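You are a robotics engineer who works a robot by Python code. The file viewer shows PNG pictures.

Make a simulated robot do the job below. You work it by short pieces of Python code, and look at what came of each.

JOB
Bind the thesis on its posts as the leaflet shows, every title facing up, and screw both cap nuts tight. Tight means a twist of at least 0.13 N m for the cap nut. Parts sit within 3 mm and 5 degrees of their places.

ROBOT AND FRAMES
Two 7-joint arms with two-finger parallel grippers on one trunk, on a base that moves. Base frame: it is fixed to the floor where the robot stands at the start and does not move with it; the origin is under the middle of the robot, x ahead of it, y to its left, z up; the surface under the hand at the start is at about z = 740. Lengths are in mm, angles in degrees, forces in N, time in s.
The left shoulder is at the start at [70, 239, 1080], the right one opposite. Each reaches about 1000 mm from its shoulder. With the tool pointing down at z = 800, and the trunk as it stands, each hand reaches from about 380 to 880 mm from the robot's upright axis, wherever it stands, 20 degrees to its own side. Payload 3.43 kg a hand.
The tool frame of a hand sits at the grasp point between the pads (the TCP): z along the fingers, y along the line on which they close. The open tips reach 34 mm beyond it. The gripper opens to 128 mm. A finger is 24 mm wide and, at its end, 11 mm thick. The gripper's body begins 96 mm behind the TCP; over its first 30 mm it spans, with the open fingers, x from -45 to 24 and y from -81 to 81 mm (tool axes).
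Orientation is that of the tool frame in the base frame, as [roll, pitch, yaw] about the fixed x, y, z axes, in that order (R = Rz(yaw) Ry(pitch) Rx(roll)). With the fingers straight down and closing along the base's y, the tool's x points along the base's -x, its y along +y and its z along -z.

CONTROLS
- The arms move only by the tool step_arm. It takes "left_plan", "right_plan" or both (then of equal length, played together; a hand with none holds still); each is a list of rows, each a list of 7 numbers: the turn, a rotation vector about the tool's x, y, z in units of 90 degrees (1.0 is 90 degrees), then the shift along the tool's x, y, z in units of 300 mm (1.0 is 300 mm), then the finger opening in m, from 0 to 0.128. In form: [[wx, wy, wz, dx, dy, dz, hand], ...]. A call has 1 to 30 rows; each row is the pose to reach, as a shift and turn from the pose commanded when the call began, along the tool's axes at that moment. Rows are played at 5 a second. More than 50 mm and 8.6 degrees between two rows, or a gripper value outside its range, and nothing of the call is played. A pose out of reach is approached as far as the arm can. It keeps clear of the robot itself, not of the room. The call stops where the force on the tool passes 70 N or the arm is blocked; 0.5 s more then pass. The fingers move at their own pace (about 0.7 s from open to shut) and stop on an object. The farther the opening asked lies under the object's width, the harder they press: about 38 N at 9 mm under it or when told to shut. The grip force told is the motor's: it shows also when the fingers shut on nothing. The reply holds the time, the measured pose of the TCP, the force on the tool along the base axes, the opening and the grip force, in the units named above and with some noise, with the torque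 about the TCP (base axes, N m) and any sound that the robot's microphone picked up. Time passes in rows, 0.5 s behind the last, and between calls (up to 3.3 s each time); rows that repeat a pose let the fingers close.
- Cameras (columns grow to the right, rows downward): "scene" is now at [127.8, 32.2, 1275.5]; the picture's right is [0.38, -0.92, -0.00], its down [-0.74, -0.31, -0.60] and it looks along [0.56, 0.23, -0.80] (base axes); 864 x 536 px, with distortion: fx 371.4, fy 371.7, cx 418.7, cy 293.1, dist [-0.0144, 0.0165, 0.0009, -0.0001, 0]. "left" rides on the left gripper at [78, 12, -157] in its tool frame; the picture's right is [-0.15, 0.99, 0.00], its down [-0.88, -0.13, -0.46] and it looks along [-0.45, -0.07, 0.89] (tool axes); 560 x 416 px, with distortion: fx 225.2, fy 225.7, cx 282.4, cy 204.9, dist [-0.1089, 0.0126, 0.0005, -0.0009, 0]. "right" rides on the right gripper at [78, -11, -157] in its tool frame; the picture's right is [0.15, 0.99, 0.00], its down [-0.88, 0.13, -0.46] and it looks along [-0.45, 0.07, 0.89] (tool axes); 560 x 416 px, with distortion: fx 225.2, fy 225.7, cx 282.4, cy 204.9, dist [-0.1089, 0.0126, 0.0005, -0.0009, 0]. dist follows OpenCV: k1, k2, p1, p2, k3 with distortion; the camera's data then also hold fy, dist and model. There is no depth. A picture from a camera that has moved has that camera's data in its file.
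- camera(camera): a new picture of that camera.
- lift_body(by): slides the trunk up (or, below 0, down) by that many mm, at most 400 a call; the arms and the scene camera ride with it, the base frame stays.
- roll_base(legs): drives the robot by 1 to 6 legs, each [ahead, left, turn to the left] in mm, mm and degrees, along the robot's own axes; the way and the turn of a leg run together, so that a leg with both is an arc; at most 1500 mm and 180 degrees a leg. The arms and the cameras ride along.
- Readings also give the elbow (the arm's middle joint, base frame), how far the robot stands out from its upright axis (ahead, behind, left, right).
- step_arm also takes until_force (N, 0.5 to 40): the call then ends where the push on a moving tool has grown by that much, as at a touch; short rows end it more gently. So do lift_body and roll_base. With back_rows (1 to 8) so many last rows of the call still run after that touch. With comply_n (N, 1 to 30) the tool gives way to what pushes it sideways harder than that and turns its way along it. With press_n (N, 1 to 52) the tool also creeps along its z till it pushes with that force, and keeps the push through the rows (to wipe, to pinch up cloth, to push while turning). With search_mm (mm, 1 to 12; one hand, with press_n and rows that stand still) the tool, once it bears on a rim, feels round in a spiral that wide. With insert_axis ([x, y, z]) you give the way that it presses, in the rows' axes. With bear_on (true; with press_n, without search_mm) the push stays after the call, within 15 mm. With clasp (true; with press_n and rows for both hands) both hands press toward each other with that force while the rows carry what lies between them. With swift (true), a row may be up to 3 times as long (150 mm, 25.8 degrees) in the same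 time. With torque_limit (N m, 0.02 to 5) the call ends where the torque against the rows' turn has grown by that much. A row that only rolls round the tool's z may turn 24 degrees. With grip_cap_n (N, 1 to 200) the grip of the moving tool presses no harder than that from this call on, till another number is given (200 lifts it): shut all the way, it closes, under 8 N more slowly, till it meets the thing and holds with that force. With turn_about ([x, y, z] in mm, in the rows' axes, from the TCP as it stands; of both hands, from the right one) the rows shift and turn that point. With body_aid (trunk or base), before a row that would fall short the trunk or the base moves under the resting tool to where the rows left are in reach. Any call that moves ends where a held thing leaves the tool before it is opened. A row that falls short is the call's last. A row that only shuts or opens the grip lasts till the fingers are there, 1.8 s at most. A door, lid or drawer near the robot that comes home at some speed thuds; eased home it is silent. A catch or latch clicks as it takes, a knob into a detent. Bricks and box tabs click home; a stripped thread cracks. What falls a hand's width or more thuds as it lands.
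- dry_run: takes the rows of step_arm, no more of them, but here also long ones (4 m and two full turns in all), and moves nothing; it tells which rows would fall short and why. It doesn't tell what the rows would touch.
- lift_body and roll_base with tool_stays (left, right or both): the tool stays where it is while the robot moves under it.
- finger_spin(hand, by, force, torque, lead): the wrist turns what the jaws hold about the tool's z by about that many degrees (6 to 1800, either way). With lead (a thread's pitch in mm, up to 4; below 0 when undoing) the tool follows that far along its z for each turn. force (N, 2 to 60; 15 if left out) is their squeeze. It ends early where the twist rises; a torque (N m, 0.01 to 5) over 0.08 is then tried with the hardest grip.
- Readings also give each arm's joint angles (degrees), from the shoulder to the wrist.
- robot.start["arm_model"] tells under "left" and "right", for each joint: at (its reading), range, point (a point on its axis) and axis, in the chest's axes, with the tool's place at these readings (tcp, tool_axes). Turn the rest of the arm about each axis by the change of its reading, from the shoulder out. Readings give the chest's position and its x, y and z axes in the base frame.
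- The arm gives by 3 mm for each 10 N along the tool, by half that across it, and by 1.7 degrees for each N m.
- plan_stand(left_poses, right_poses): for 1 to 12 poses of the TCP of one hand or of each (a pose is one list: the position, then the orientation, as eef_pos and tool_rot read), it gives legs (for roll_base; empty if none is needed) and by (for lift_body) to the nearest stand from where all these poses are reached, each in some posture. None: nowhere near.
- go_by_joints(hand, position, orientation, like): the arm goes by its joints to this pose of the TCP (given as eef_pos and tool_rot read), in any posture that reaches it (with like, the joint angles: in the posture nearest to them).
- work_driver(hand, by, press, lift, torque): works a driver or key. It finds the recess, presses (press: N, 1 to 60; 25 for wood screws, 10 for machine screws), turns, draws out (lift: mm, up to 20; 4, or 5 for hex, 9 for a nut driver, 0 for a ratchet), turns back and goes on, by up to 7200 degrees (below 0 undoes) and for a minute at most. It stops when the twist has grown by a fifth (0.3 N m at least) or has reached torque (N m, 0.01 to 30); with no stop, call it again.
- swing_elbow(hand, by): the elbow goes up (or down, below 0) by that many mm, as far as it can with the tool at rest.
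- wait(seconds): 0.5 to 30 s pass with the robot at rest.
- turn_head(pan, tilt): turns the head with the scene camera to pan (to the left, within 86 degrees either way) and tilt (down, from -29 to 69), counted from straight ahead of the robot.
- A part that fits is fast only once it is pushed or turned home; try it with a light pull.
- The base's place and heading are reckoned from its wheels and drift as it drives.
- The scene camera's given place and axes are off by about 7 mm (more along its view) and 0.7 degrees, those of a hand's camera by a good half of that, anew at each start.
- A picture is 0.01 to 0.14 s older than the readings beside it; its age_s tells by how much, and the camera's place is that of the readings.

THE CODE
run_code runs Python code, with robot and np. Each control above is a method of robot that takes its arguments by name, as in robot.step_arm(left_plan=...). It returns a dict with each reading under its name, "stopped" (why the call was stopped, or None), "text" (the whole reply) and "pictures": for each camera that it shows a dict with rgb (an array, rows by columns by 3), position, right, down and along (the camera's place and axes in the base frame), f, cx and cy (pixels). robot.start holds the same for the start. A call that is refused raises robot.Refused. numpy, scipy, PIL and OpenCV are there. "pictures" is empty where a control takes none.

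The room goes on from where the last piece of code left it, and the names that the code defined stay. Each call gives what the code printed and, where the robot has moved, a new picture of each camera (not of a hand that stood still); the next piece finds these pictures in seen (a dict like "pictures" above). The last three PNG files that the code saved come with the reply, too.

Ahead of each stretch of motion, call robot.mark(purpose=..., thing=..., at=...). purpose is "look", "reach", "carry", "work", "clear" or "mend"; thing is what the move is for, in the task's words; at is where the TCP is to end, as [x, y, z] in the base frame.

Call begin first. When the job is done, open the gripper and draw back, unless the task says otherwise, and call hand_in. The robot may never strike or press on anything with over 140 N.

Request:
begin()

```text
The code runs in /workdir/runs/start0.
clock: 0.0
left_eef_pos: [434.8, 358.7, 1005.2]
left_tool_rot: [-180.0, 0.0, 179.9]
left_force: [0.5, 0.3, -0.4]
left_moment: [0.02, 0.02, 0.01]
left_opening: 128.0
left_finger_force: 0.0
left_joint angles: [88.2, 65.0, -57.2, 126.0, 108.7, -115.2, 65.0]
left_elbow: [276.9, 617.8, 1090.6]
right_eef_pos: [440.4, -35.3, 1045.8]
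right_tool_rot: [179.9, -0.1, 180.0]
right_force: [-0.5, -0.6, -0.1]
right_moment: [-0.04, -0.01, 0.0]
right_opening: 127.8
right_finger_force: 0.1
right_joint angles: [94.8, 16.4, -60.4, 116.3, -70.8, 115.1, -74.6]
right_elbow: [483.3, -330.8, 1128.7]
trunk travel left (down, up): [-560.0, 380.0]
robot x, y, heading: [2.6, 1.0, -0.3]
stands out: [562.0, 299.0, 699.0, 407.0]
chest position: [3.7, 1.3, 1080.8]
chest axes: [[1.0, 0.0, -0.0037], [0.0, 1.0, -0.0014], [0.0037, 0.0014, 1.0]]
head pan, tilt: [22.6, 52.8]
at 0 s; pictures: scene, right, left
```

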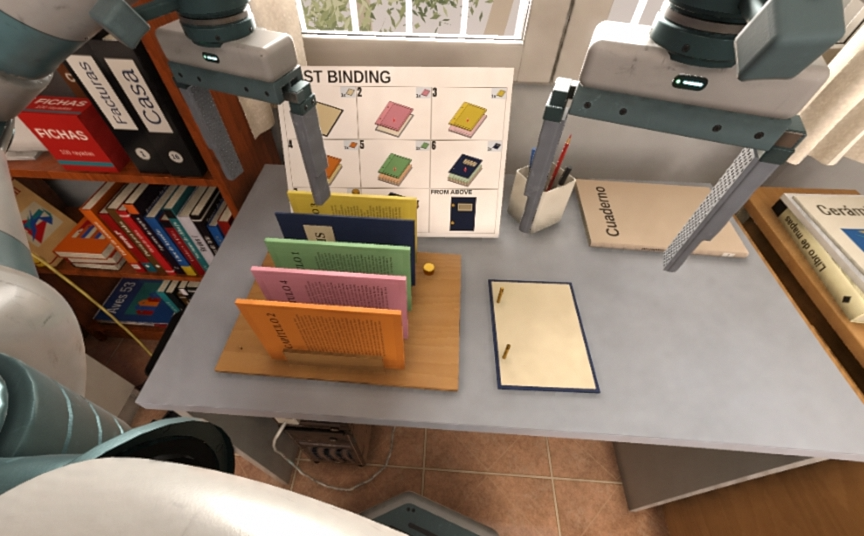

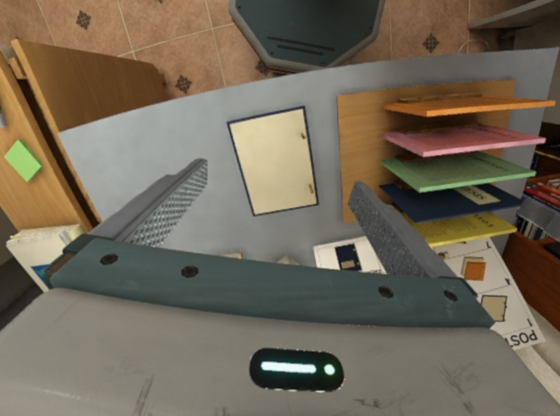

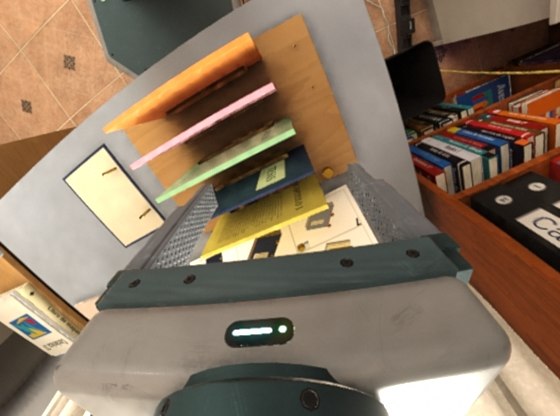

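```python
from PIL import Image
import cv2, json
S=robot.start
print(S.keys())
for k,v in S['pictures'].items():
    print(k,{a:(b if a!='rgb' else b.shape) for a,b in v.items()})
print(S['arm_model'])
def crop(p,box,sc,name):
    im=Image.fromarray(p['rgb'] if isinstance(p,dict) else p).crop(box)
    im=im.resize((int(im.width*sc),int(im.height*sc)),Image.BICUBIC); im.save(name)
P0=S['pictures']
crop(P0['scene'],(270,55,530,255),5,'a.png')
crop(P0['scene'],(200,170,480,400),5,'b.png')
crop(P0['left'],(170,130,400,290),5,'c.png')
```

```text
dict_keys(['stopped', 'text', 'clock', 'left_eef_pos', 'left_tool_rot', 'left_force', 'left_moment', 'left_opening', 'left_finger_force', 'left_joint angles', 'left_elbow', 'right_eef_pos', 'right_tool_rot', 'right_force', 'right_moment', 'right_opening', 'right_finger_force', 'right_joint angles', 'right_elbow', 'trunk travel left (down, up)', 'robot x, y, heading', 'stands out', 'chest position', 'chest axes', 'head pan, tilt', 'pictures', 'arm_model'])
scene {'position': array([ 127.8,   32.2, 1275.5]), 'right': array([ 3.837e-01, -9.234e-01, -1.000e-04]), 'down': array([-0.738 , -0.3066, -0.6011]), 'along': array([ 0.555 ,  0.2308, -0.7992]), 'f': 371.4, 'cx': 418.7, 'cy': 293.1, 'fy': 371.7, 'dist': array([-0.0144,  0.0165,  0.0009, -0.0001,  0.    ]), 'model': 'radial', 'age_s': 0.05, 'rgb': (536, 864, 3)}
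right {'position': array([ 363.3,  -45.3, 1204.1]), 'right': array([-1.461e-01,  9.893e-01, -9.000e-04]), 'down': array([0.8807, 0.1304, 0.4554]), 'along': array([ 0.4506,  0.0656, -0.8903]), 'f': 225.2, 'cx': 282.4, 'cy': 204.9, 'fy': 225.7, 'dist': array([-0.1089,  0.0126,  0.0005, -0.0009,  0.    ]), 'model': 'radial', 'age_s': 0.04, 'rgb': (416, 560, 3)}
left {'position': array([ 357.6,  371.6, 1164.5]), 'right': array([ 0.1444,  0.9895, -0.0011]), 'down': array([ 0.8817, -0.1282,  0.4541]), 'along': array([ 0.4492, -0.0665, -0.8909]), 'f': 225.2, 'cx': 282.4, 'cy': 204.9, 'fy': 225.7, 'dist': array([-0.1089,  0.0126,  0.0005, -0.0009,  0.    ]), 'model': 'radial', 'age_s': 0.018, 'rgb': (416, 560, 3)}
{'left': {'at': [88.15, 64.99, -57.22, 126.03, 108.72, -115.17, 65.01], 'range': [[-66.0, 170.0], [-23.0, 147.0], [-147.0, 147.0], [2.0, 144.0], [-164.0, 164.0], [-115.0, 115.0], [-172.0, 172.0]], 'point': [[66.0, 161.8, 0.8], [66.0, 237.9, 0.9], [120.3, 354.4, -0.5], [272.5, 614.5, 13.2], [339.4, 543.2, 68.8], [426.4, 355.2, 166.3], [426.7, 355.3, 111.3]], 'axis': [[0.0, -1.0, -0.0014], [0.0285, -0.0014, 0.9996], [-0.4227, -0.9062, 0.0108], [0.4665, -0.2278, -0.8547], [-0.3798, 0.8211, -0.4261], [-0.9063, -0.4225, -0.0065], [-0.0063, -0.0019, 1.0]], 'slides': [False, False, False, False, False, False, False], 'tcp': [427.8, 355.7, -69.7], 'tool_axes': [[-1.0, -0.0001, -0.0063], [-0.0001, 1.0, 0.0019], [0.0063, 0.0019, -1.0]]}, 'right': {'at': [94.78, 16.45, -60.37, 116.32, -70.85, 115.09, -74.65], 'range': [[-66.0, 170.0], [-23.0, 147.0], [-147.0, 147.0], [2.0, 144.0], [-164.0, 164.0], [-115.0, 115.0], [-172.0, 172.0]], 'point': [[66.0, -164.8, 0.4], [66.0, -240.9, 0.3], [188.8, -277.3, 10.9], [481.9, -335.1, 52.6], [486.7, -237.4, 108.3], [431.2, -37.7, 205.5], [431.5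, -37.6, 150.5]], 'axis': [[0.0, -1.0, -0.0014], [0.087, 0.0014, -0.9962], [0.9554, -0.2833, 0.083], [-0.215, -0.4753, 0.8531], [-0.2424, 0.8722, 0.4248], [-0.9642, -0.265, -0.0061], [0.0057, 0.0024, -1.0]], 'slides': [False, False, False, False, False, False, False], 'tcp': [432.6, -37.2, -30.5], 'tool_axes': [[-1.0, -0.0003, -0.0057], [-0.0003, 1.0, 0.0024], [0.0057, 0.0024, -1.0]]}}
at 0 s; pictures: a.png, b.png, c.png
```

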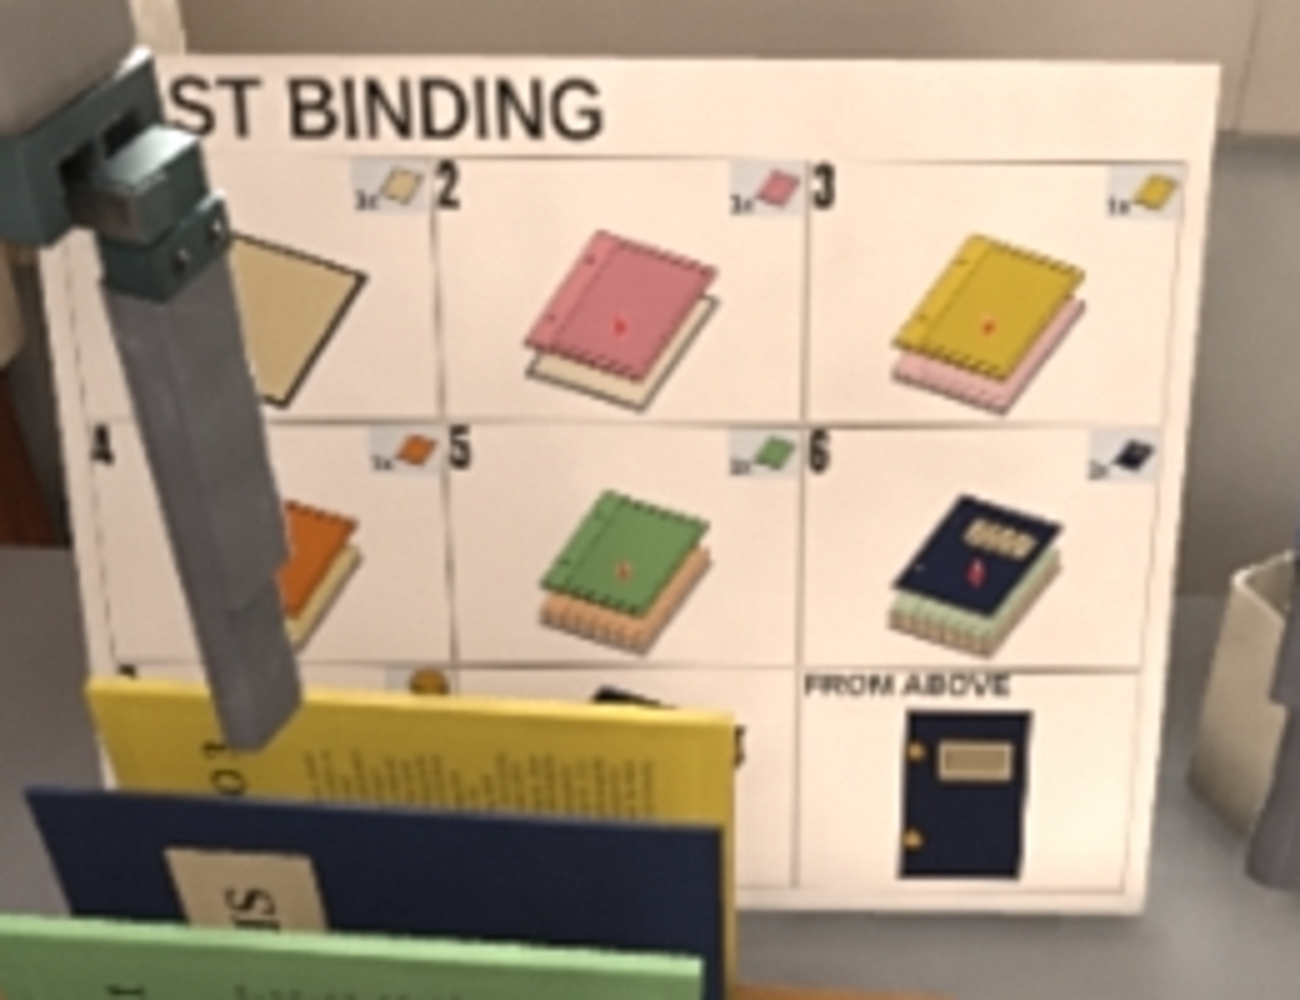

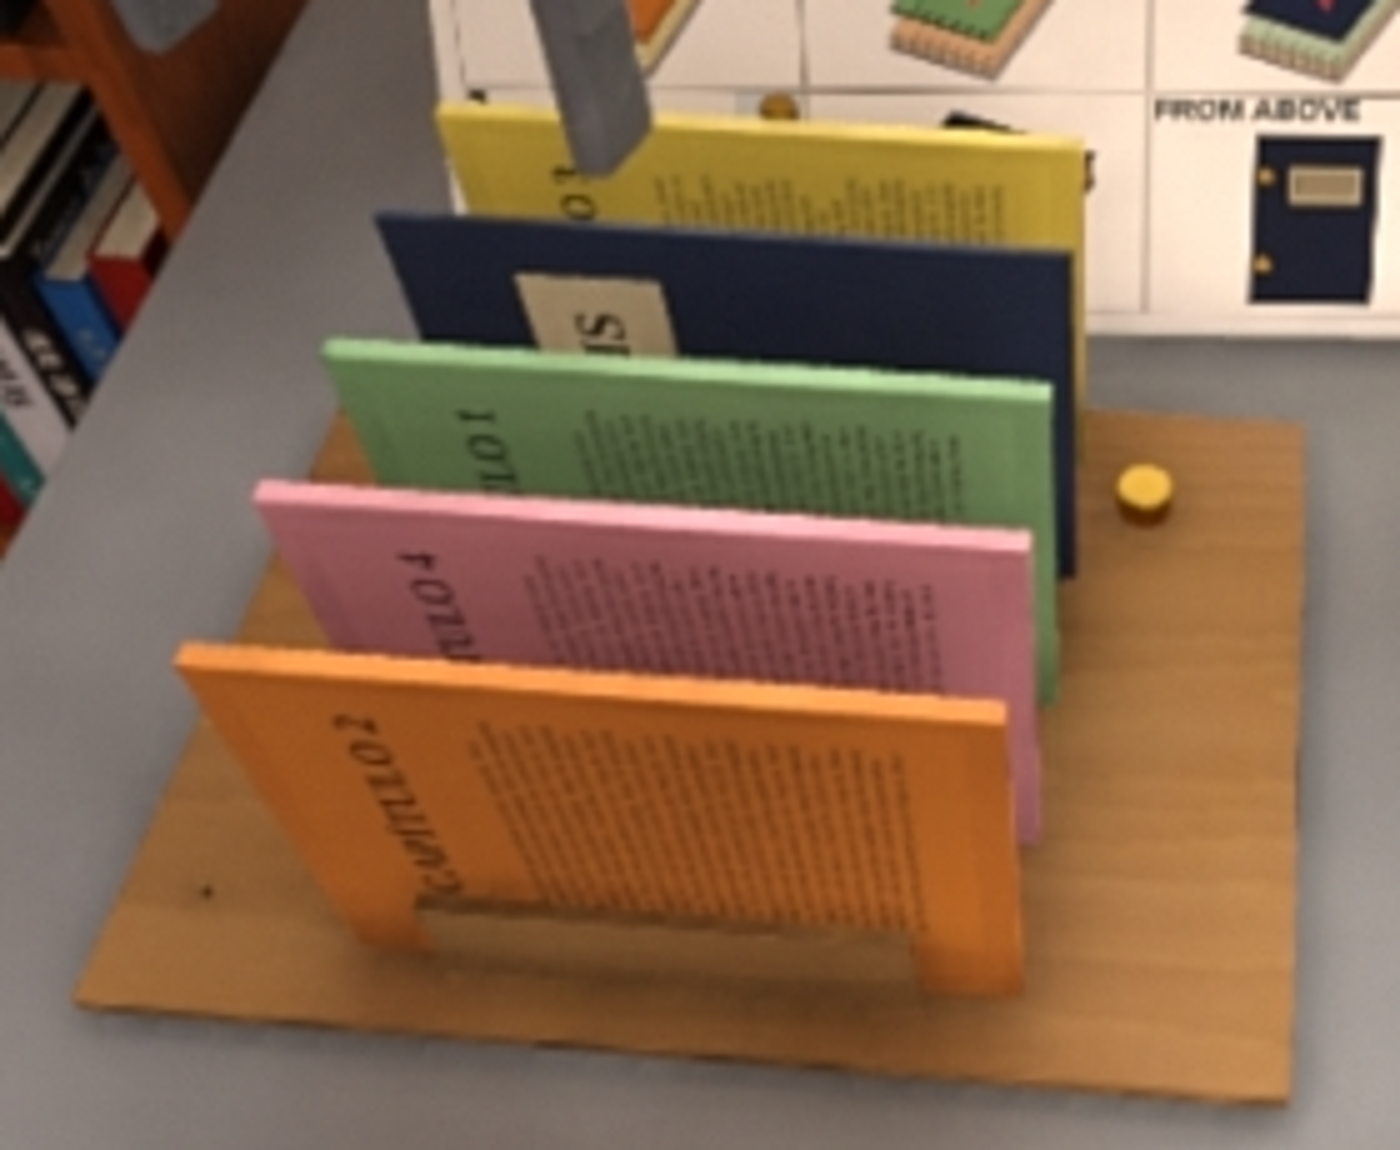

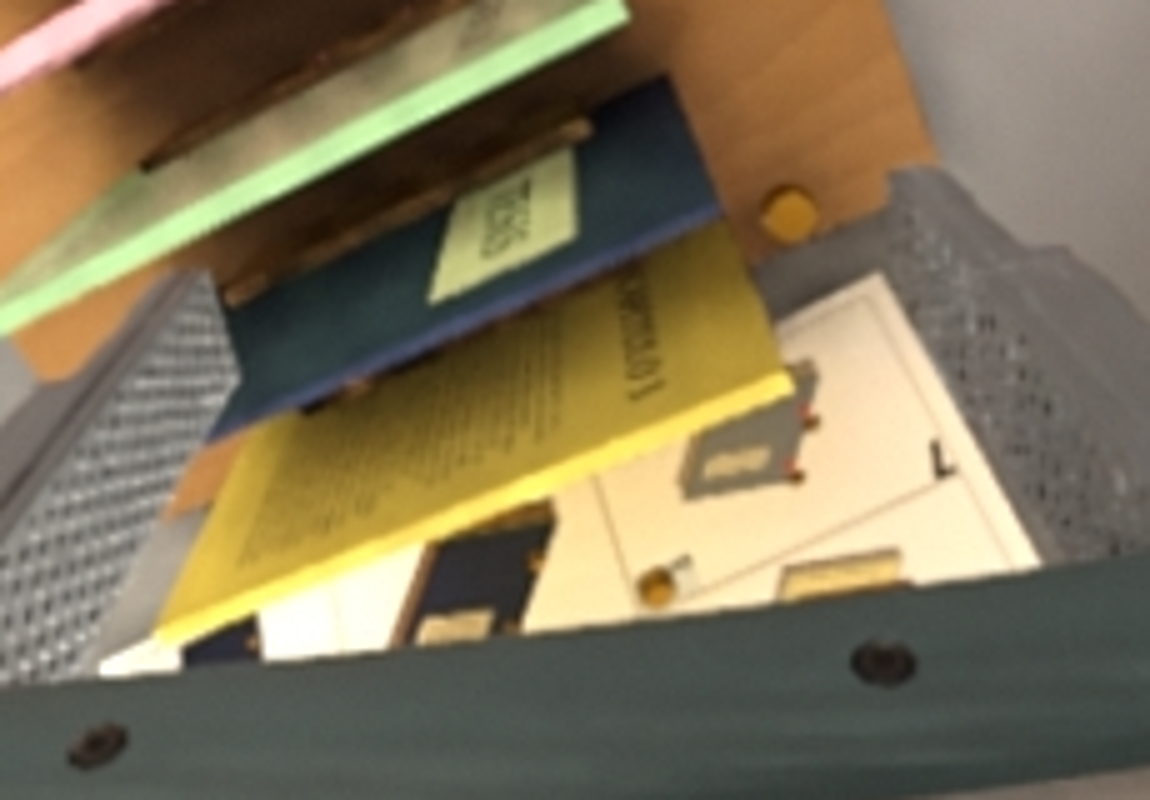

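```python
from scipy.spatial.transform import Rotation as Rot
from scipy.optimize import least_squares
from PIL import ImageDraw
def Kd(p): return np.array([[p['f'],0,p['cx']],[0,p['fy'],p['cy']],[0,0,1.]]),np.array(p['dist'],float)
def Rc(p):
    M=np.array([p['right'],p['down'],p['along']]).T
    u,s,vt=np.linalg.svd(M); return u@vt
def ray(p,uv):
    K,d=Kd(p)
    n=cv2.undistortPointsIter(np.array(uv,float).reshape(-1,1,2),K,d,None,None,(cv2.TERM_CRITERIA_COUNT|cv2.TERM_CRITERIA_EPS,100,1e-9)).reshape(2)
    v=Rc(p)@np.array([n[0],n[1],1.]); return v/np.linalg.norm(v)
def onz(p,uv,z):
    v=ray(p,uv); o=np.array(p['position']); return o+v*(z-o[2])/v[2]
def proj(p,X):
    K,d=Kd(p); X=np.array(X,float).reshape(-1,3)
    Xc=(X-p['position'])@Rc(p)
    return cv2.projectPoints(Xc,np.zeros(3),np.zeros(3),K,d)[0].reshape(-1,2)
def tri(obs):
    A=np.zeros((3,3));b=np.zeros(3)
    for p,uv in obs:
        v=ray(p,uv);M=np.eye(3)-np.outer(v,v);A+=M;b+=M@p['position']
    X=np.linalg.solve(A,b)
    return X,[np.round(proj(p,X)[0]-uv,1) for p,uv in obs]
def zoom(p,box,sc,name,step=10,pts=None):
    im=Image.fromarray(p['rgb'] if isinstance(p,dict) else p).crop(box)
    im=im.resize((int(im.width*sc),int(im.height*sc)),Image.BICUBIC)
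    d=ImageDraw.Draw(im)
    for x in range((box[0]//step+1)*step,box[2],step):
        X=(x+.5-box[0])*sc; d.line([X,0,X,8],fill='red'); d.text((X+2,8),str(x),fill='red')
        for y in range((box[1]//step+1)*step,box[3],step):
            Y=(y+.5-box[1])*sc; d.rectangle([X-1,Y-1,X,Y],fill='cyan')
    for y in range((box[1]//step+1)*step,box[3],step):
        Y=(y+.5-box[1])*sc; d.line([0,Y,8,Y],fill='red'); d.text((10,Y-5),str(y),fill='red')
    if pts is not None:
        for u,v in pts:
            X=(u+.5-box[0])*sc;Y=(v+.5-box[1])*sc
            d.line([X-5,Y,X+5,Y],fill='lime');d.line([X,Y-5,X,Y+5],fill='lime')
    im.save(name)
def avgpic(cam,n=6):
    ps=[robot.camera(camera=cam)['pictures'][cam] for i in range(n)]
    p=dict(ps[-1]); p['rgb']=np.mean([q['rgb'] for q in ps],0).round().astype(np.uint8)
    for k in ['position','right','down','along']: p[k]=np.mean([q[k] for q in ps],0)
    return p
r=robot.camera(camera='scene'); print(r['text'])
A0={c:avgpic(c) for c in ['scene','right','left']}
for c in A0: print(A0[c]['position'],A0[c]['along'])
zoom(A0['scene'],(475,265,615,405),8,'a.png')
zoom(A0['right'],(215,95,335,225),8,'b.png')
zoom(A0['left'],(50,135,180,260),8,'c.png')
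```

```text
taken
[ 127.8   32.2 1275.5] [ 0.555   0.2308 -0.7992]
[ 363.3  -45.3 1204.1] [ 0.4506  0.0656 -0.8903]
[ 357.6  371.6 1164.5] [ 0.4492 -0.0665 -0.8909]
at 0 s; pictures: a.png, b.png, c.png
```

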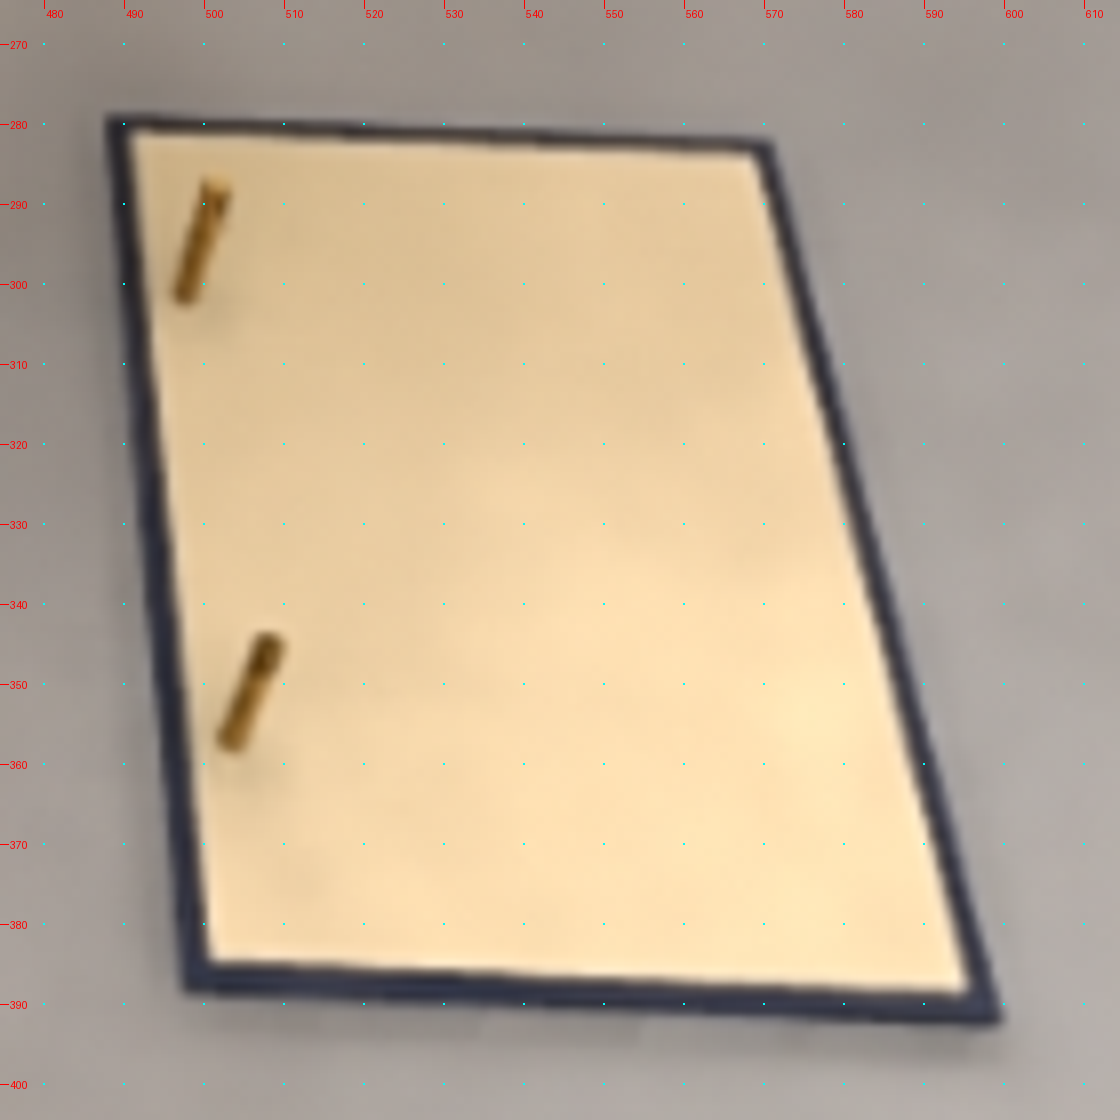

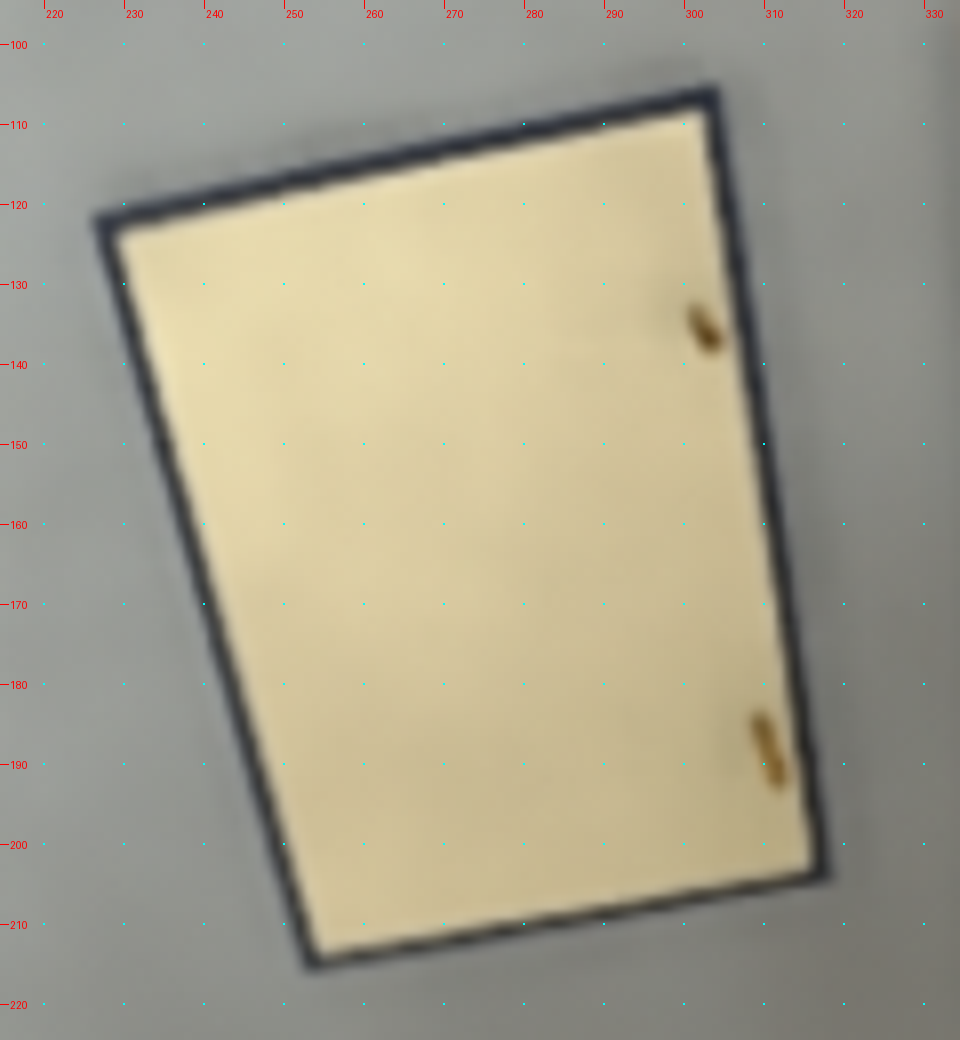

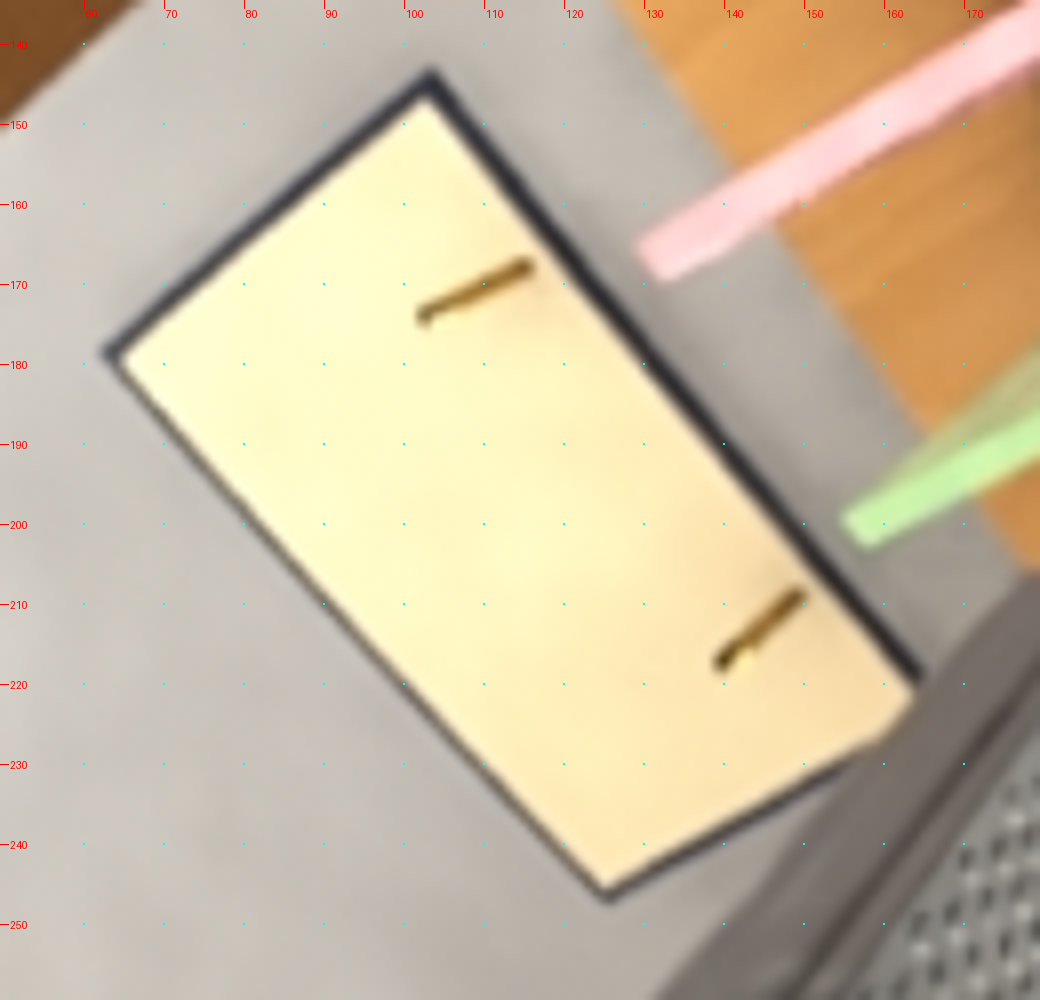

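```python
s,rr,ll=A0['scene'],A0['right'],A0['left']
obs0={
'inNL':[(s,(500.6,384.5)),(rr,(302.2,108.4)),(ll,(102.7,146.9))],
'inNR':[(s,(595.6,388.5)),(rr,(229.2,123.8)),(ll,(64.8,179.0))],
'inFR':[(s,(568.4,284.1)),(rr,(254.4,213.4)),(ll,(125.3,245.3))],
'inFL':[(s,(490.6,281.1)),(rr,(315.8,202.6))],
'pNb':[(s,(503.2,357.3)),(rr,(301.5,133.7)),(ll,(115.2,167.8))],
'pNt':[(s,(508.2,345.0)),(rr,(303.5,137.3)),(ll,(102.3,174.2))],
'pFb':[(s,(497.5,301.6)),(rr,(309.5,184.5)),(ll,(149.2,208.9))],
'pFt':[(s,(501.7,287.8)),(rr,(312.0,192.5)),(ll,(139.4,217.6))]}
for k,o in obs0.items():
    X,e=tri(o);print(k,X.round(1),e, [onz(p,uv,744).round(1)[:2] for p,uv in o])
zoom(s,(205,175,470,400),5,'a.png')
zoom(rr,(325,65,560,260),6,'b.png')
zoom(ll,(90,5,370,270),5,'c.png')
```

```text
inNL [3.878e+02 3.000e-01 7.381e+02] [array([2.8, 1. ]), array([1.7, 1.4]), array([ 0. , -1.1])] [array([384.9,   5. ]), array([385.4,  -4. ]), array([389.5,   4.3])]
inNR [ 437.6 -137.4  734.9] [array([3.8, 2. ]), array([2.8, 1.5]), array([-0.2, -0.3])] [array([ 433.5, -128.8]), array([ 434.1, -141.3]), array([ 436.6, -126.3])]
inFR [631.5 -67.7 734.2] [array([3.9, 0.6]), array([ 2.5, -0.4]), array([0.6, 0.3])] [array([621. , -59.1]), array([627.9, -73. ]), array([624.1, -58.7])]
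inFL [594.3  73.4 715.8] [array([1.2, 1.4]), array([1.2, 0.9])] [array([573.1,  74.3]), array([579.1,  63.4])]
pNb [435.1   8.  737.3] [array([3. , 0.8]), array([1.9, 0.9]), array([ 0.3, -0.8])] [array([430.8,  13.1]), array([432.9,   3.1]), array([435.3,  12.2])]
pNt [434.9   8.2 777.6] [array([2.8, 0.9]), array([1.9, 0.9]), array([ 0.3, -0.7])] [array([455.5,  11.3]), array([439.3,   8.4]), array([443.1, -24.8])]
pFb [539.5  45.5 737.2] [array([3. , 0.3]), array([ 1.8, -0.1]), array([ 0.7, -0.3])] [array([532.9,  50.3]), array([537.7,  40.3]), array([537.1,  48.8])]
pFt [539.5  45.8 777.9] [array([2.8, 0.1]), array([ 1.7, -0.7]), array([0.8, 0.2])] [array([565.7,  51.4]), array([555.7,  49.6]), array([554.8,  15.5])]
at 0 s; pictures: a.png, b.png, c.png
```

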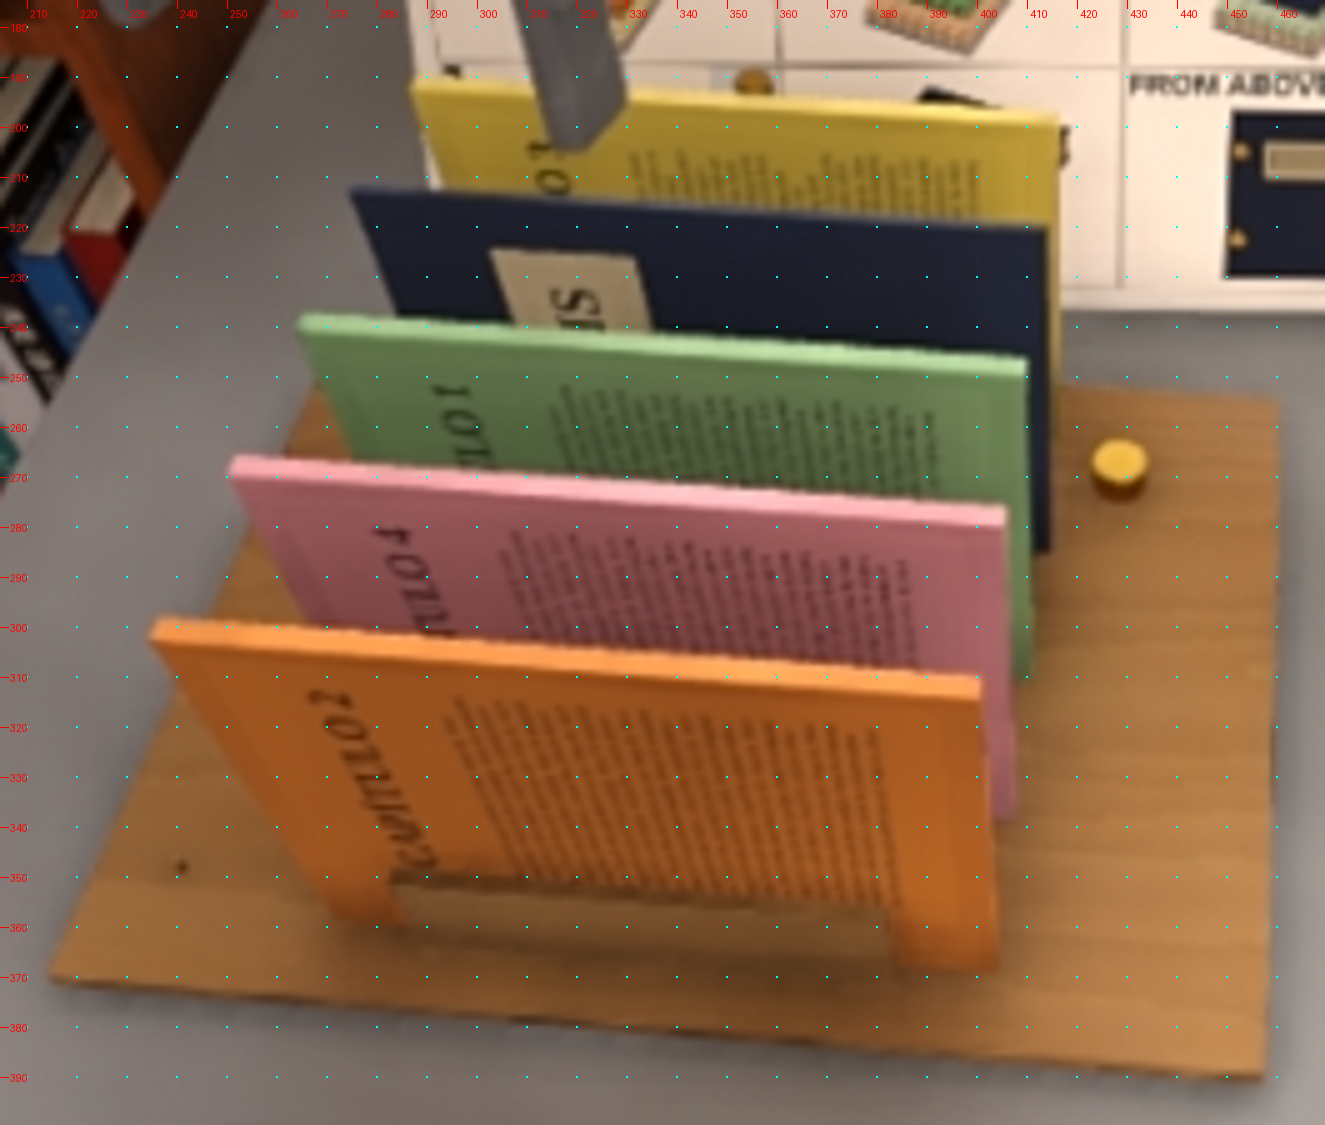

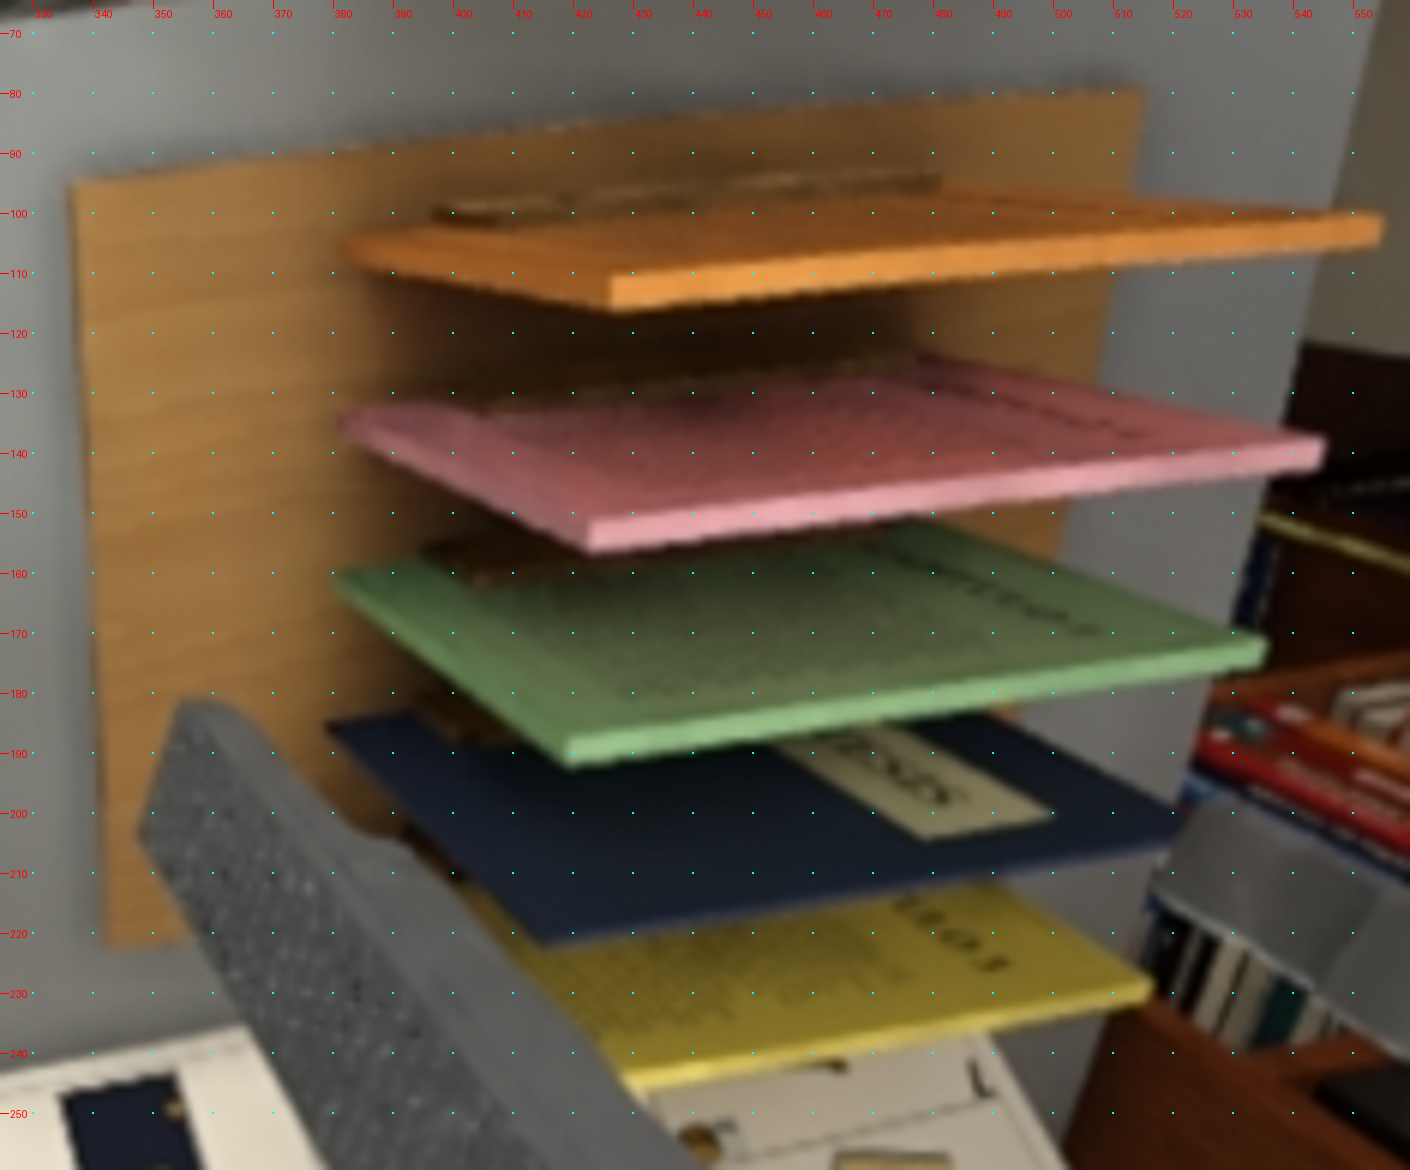

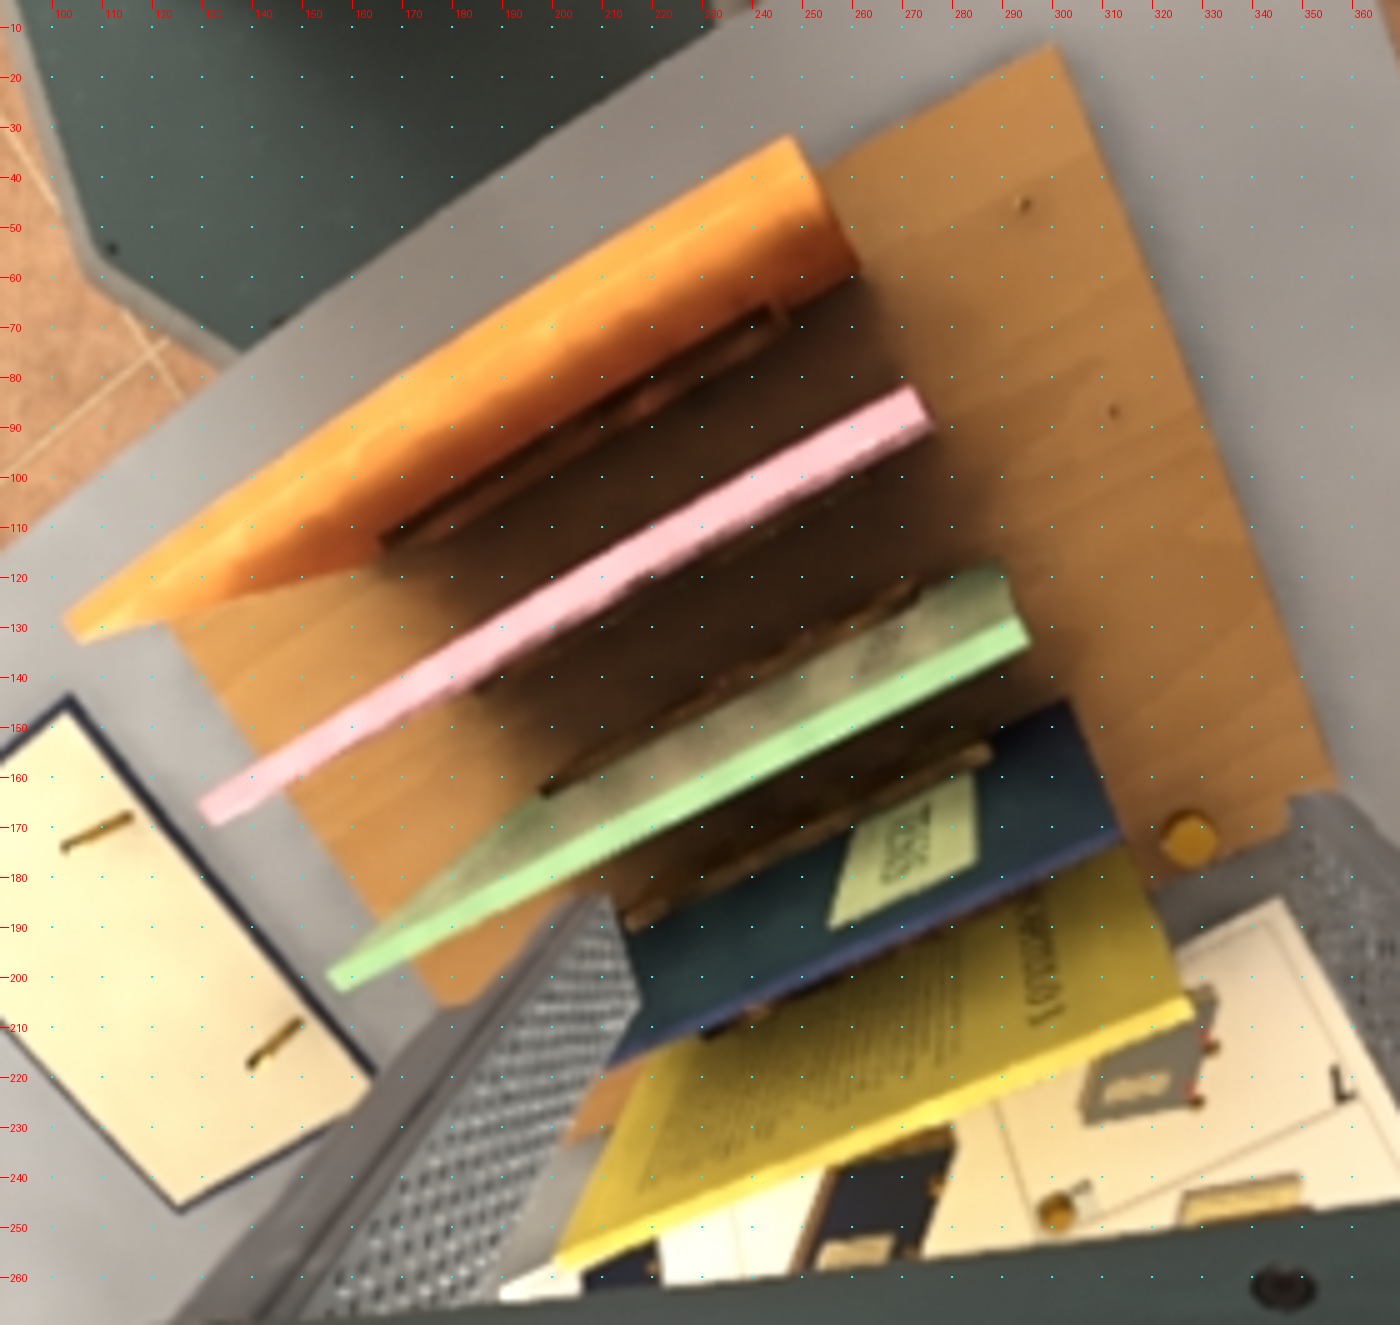

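```python
obs0.update({
'oTFL':[(s,(234.3,301.9)),(rr,(555.2,100.0)),(ll,(247.9,31.3))],
'oTFR':[(s,(400.9,314.1)),(rr,(426.2,110.7)),(ll,(101.9,128.1))],
'oTBR':[(s,(400.9,309.9)),(rr,(426.2,116.5)),(ll,(105.5,133.7))],
'pTFL':[(s,(250.1,269.1)),(rr,(545.5,137.5)),(ll,(271.9,81.5))],
'pTFR':[(s,(405.7,279.7)),(rr,(422.5,151.5)),(ll,(128.7,165.1))],
'gTFL':[(s,(263.9,240.3)),(rr,(535.8,171.0)),(ll,(292.7,127.5))],
'gTFR':[(s,(409.9,249.5)),(rr,(419.0,187.8)),(ll,(154.5,199.1))],
'bTFL':[(s,(274.3,213.5)),(ll,(313.5,169.7))],
'bTFR':[(s,(414.1,220.9)),(rr,(414.7,221.3))],
'yTFL':[(s,(286.7,192.9)),(rr,(516.5,227.8)),(ll,(326.5,203.5))],
'yTFR':[(s,(416.3,199.9)),(ll,(200.1,255.9))],
'BNL':[(s,(214.1,369.5)),(rr,(515.3,79.5)),(ll,(300.5,13.1))],
'BNR':[(s,(457.1,389.5)),(rr,(336.5,95.5))],
'BFR':[(s,(460.9,254.5)),(rr,(342.3,223.0))],
})
s['cam']='scene';rr['cam']='right';ll['cam']='left'
def corr(p,c):
    R=Rc(p); q=dict(p); q['position']=p['position']+R@c[:3]
    R2=R@Rot.from_rotvec(np.radians(c[3:6])).as_matrix()
    q['right'],q['down'],q['along']=R2.T; return q
cams=['scene','right','left']
sig={'scene':np.array([3.5,3.5,6,.4,.4,.4]),'right':np.array([2,2,3.5,.25,.25,.25]),'left':np.array([2,2,3.5,.25,.25,.25])}
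keys=list(obs0)
def res(x):
    C={c:x[6*i:6*i+6] for i,c in enumerate(cams)}
    Q={c:corr(A0[c],C[c]) for c in cams}
    out=[C[c]/sig[c] for c in cams]
    for i,k in enumerate(keys):
        X=x[18+3*i:21+3*i]
        for p,uv in obs0[k]: out.append((proj(Q[p['cam']],X)[0]-uv)/.35)
    return np.concatenate(out)
x0=np.concatenate([np.zeros(18)]+[tri(obs0[k])[0] for k in keys])
sol=least_squares(res,x0); print(sol.cost, len(sol.fun)); print(sol.x[:18].reshape(3,6).round(2))
PT={k:sol.x[18+3*i:21+3*i] for i,k in enumerate(keys)}
CAL={c:sol.x[6*i:6*i+6] for i,c in enumerate(cams)}
for k in keys: print(k,PT[k].round(1))
for a,b in [('pNb','pFb'),('inNL','inFL'),('inNR','inFR'),('inNR','inNL')]+[(c+'TFR',c+'TFL') for c in 'opgby']:
    d=PT[b]-PT[a];print(a,b,np.linalg.norm(d).round(1),np.degrees(np.arctan2(d[1],d[0])).round(2),((PT[a]+PT[b])/2).round(1))
zoom(s,(500,60,810,290),4.5,'a.png')
zoom(rr,(50,140,510,340),3,'b.png')
zoom(s,(150,20,350,220),6,'c.png')
```

```text
20.411783490675422 138
[[ 0.95  1.47 -5.43  0.19  0.58  0.09]
 [ 0.52  0.74  7.42  0.26  0.21 -0.1 ]
 [-0.35 -0.2  -5.91 -0.19 -0.23  0.1 ]]
inNL [386.8  -2.7 743.8]
inNR [ 435.4 -138.4  742.8]
inFR [626.3 -69.6 743.2]
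inFL [578.4  65.6 742.4]
pNb [433.5   4.9 743.5]
pNt [433.3   5.1 783.7]
pFb [536.9  41.8 743.8]
pFt [536.8  42.  784.2]
oTFL [290.1 344.8 898.8]
oTFR [353.  143.7 899.2]
oTBR [359.8 146.2 899.2]
pTFL [342.1 360.9 899.2]
pTFR [405.2 159.7 899.1]
gTFL [394.1 376.7 899.5]
gTFR [457.6 176.3 899.3]
bTFL [448.  396.1 900.4]
bTFR [512.9 192.5 901.4]
yTFL [498.8 409.4 898.7]
yTFR [562.2 209.2 898.7]
BNL [240.5 416.4 745.6]
BNR [353.4  56.4 744.7]
BFR [619.8 138.1 744.9]
pNb pFb 109.8 19.64 [485.2  23.4 743.7]
inNL inFL 203.5 19.6 [482.6  31.5 743.1]
inNR inFR 202.9 19.82 [ 530.8 -104.   743. ]
inNR inNL 144.2 109.7 [411.1 -70.5 743.3]
oTFR oTFL 210.7 107.38 [321.6 244.2 899. ]
pTFR pTFL 210.9 107.4 [373.6 260.3 899.1]
gTFR gTFL 210.3 107.57 [425.9 276.5 899.4]
bTFR bTFL 213.7 107.66 [480.4 294.3 900.9]
yTFR yTFL 210.1 107.57 [530.5 309.3 898.7]
at 0 s; pictures: a.png, b.png, c.png
```

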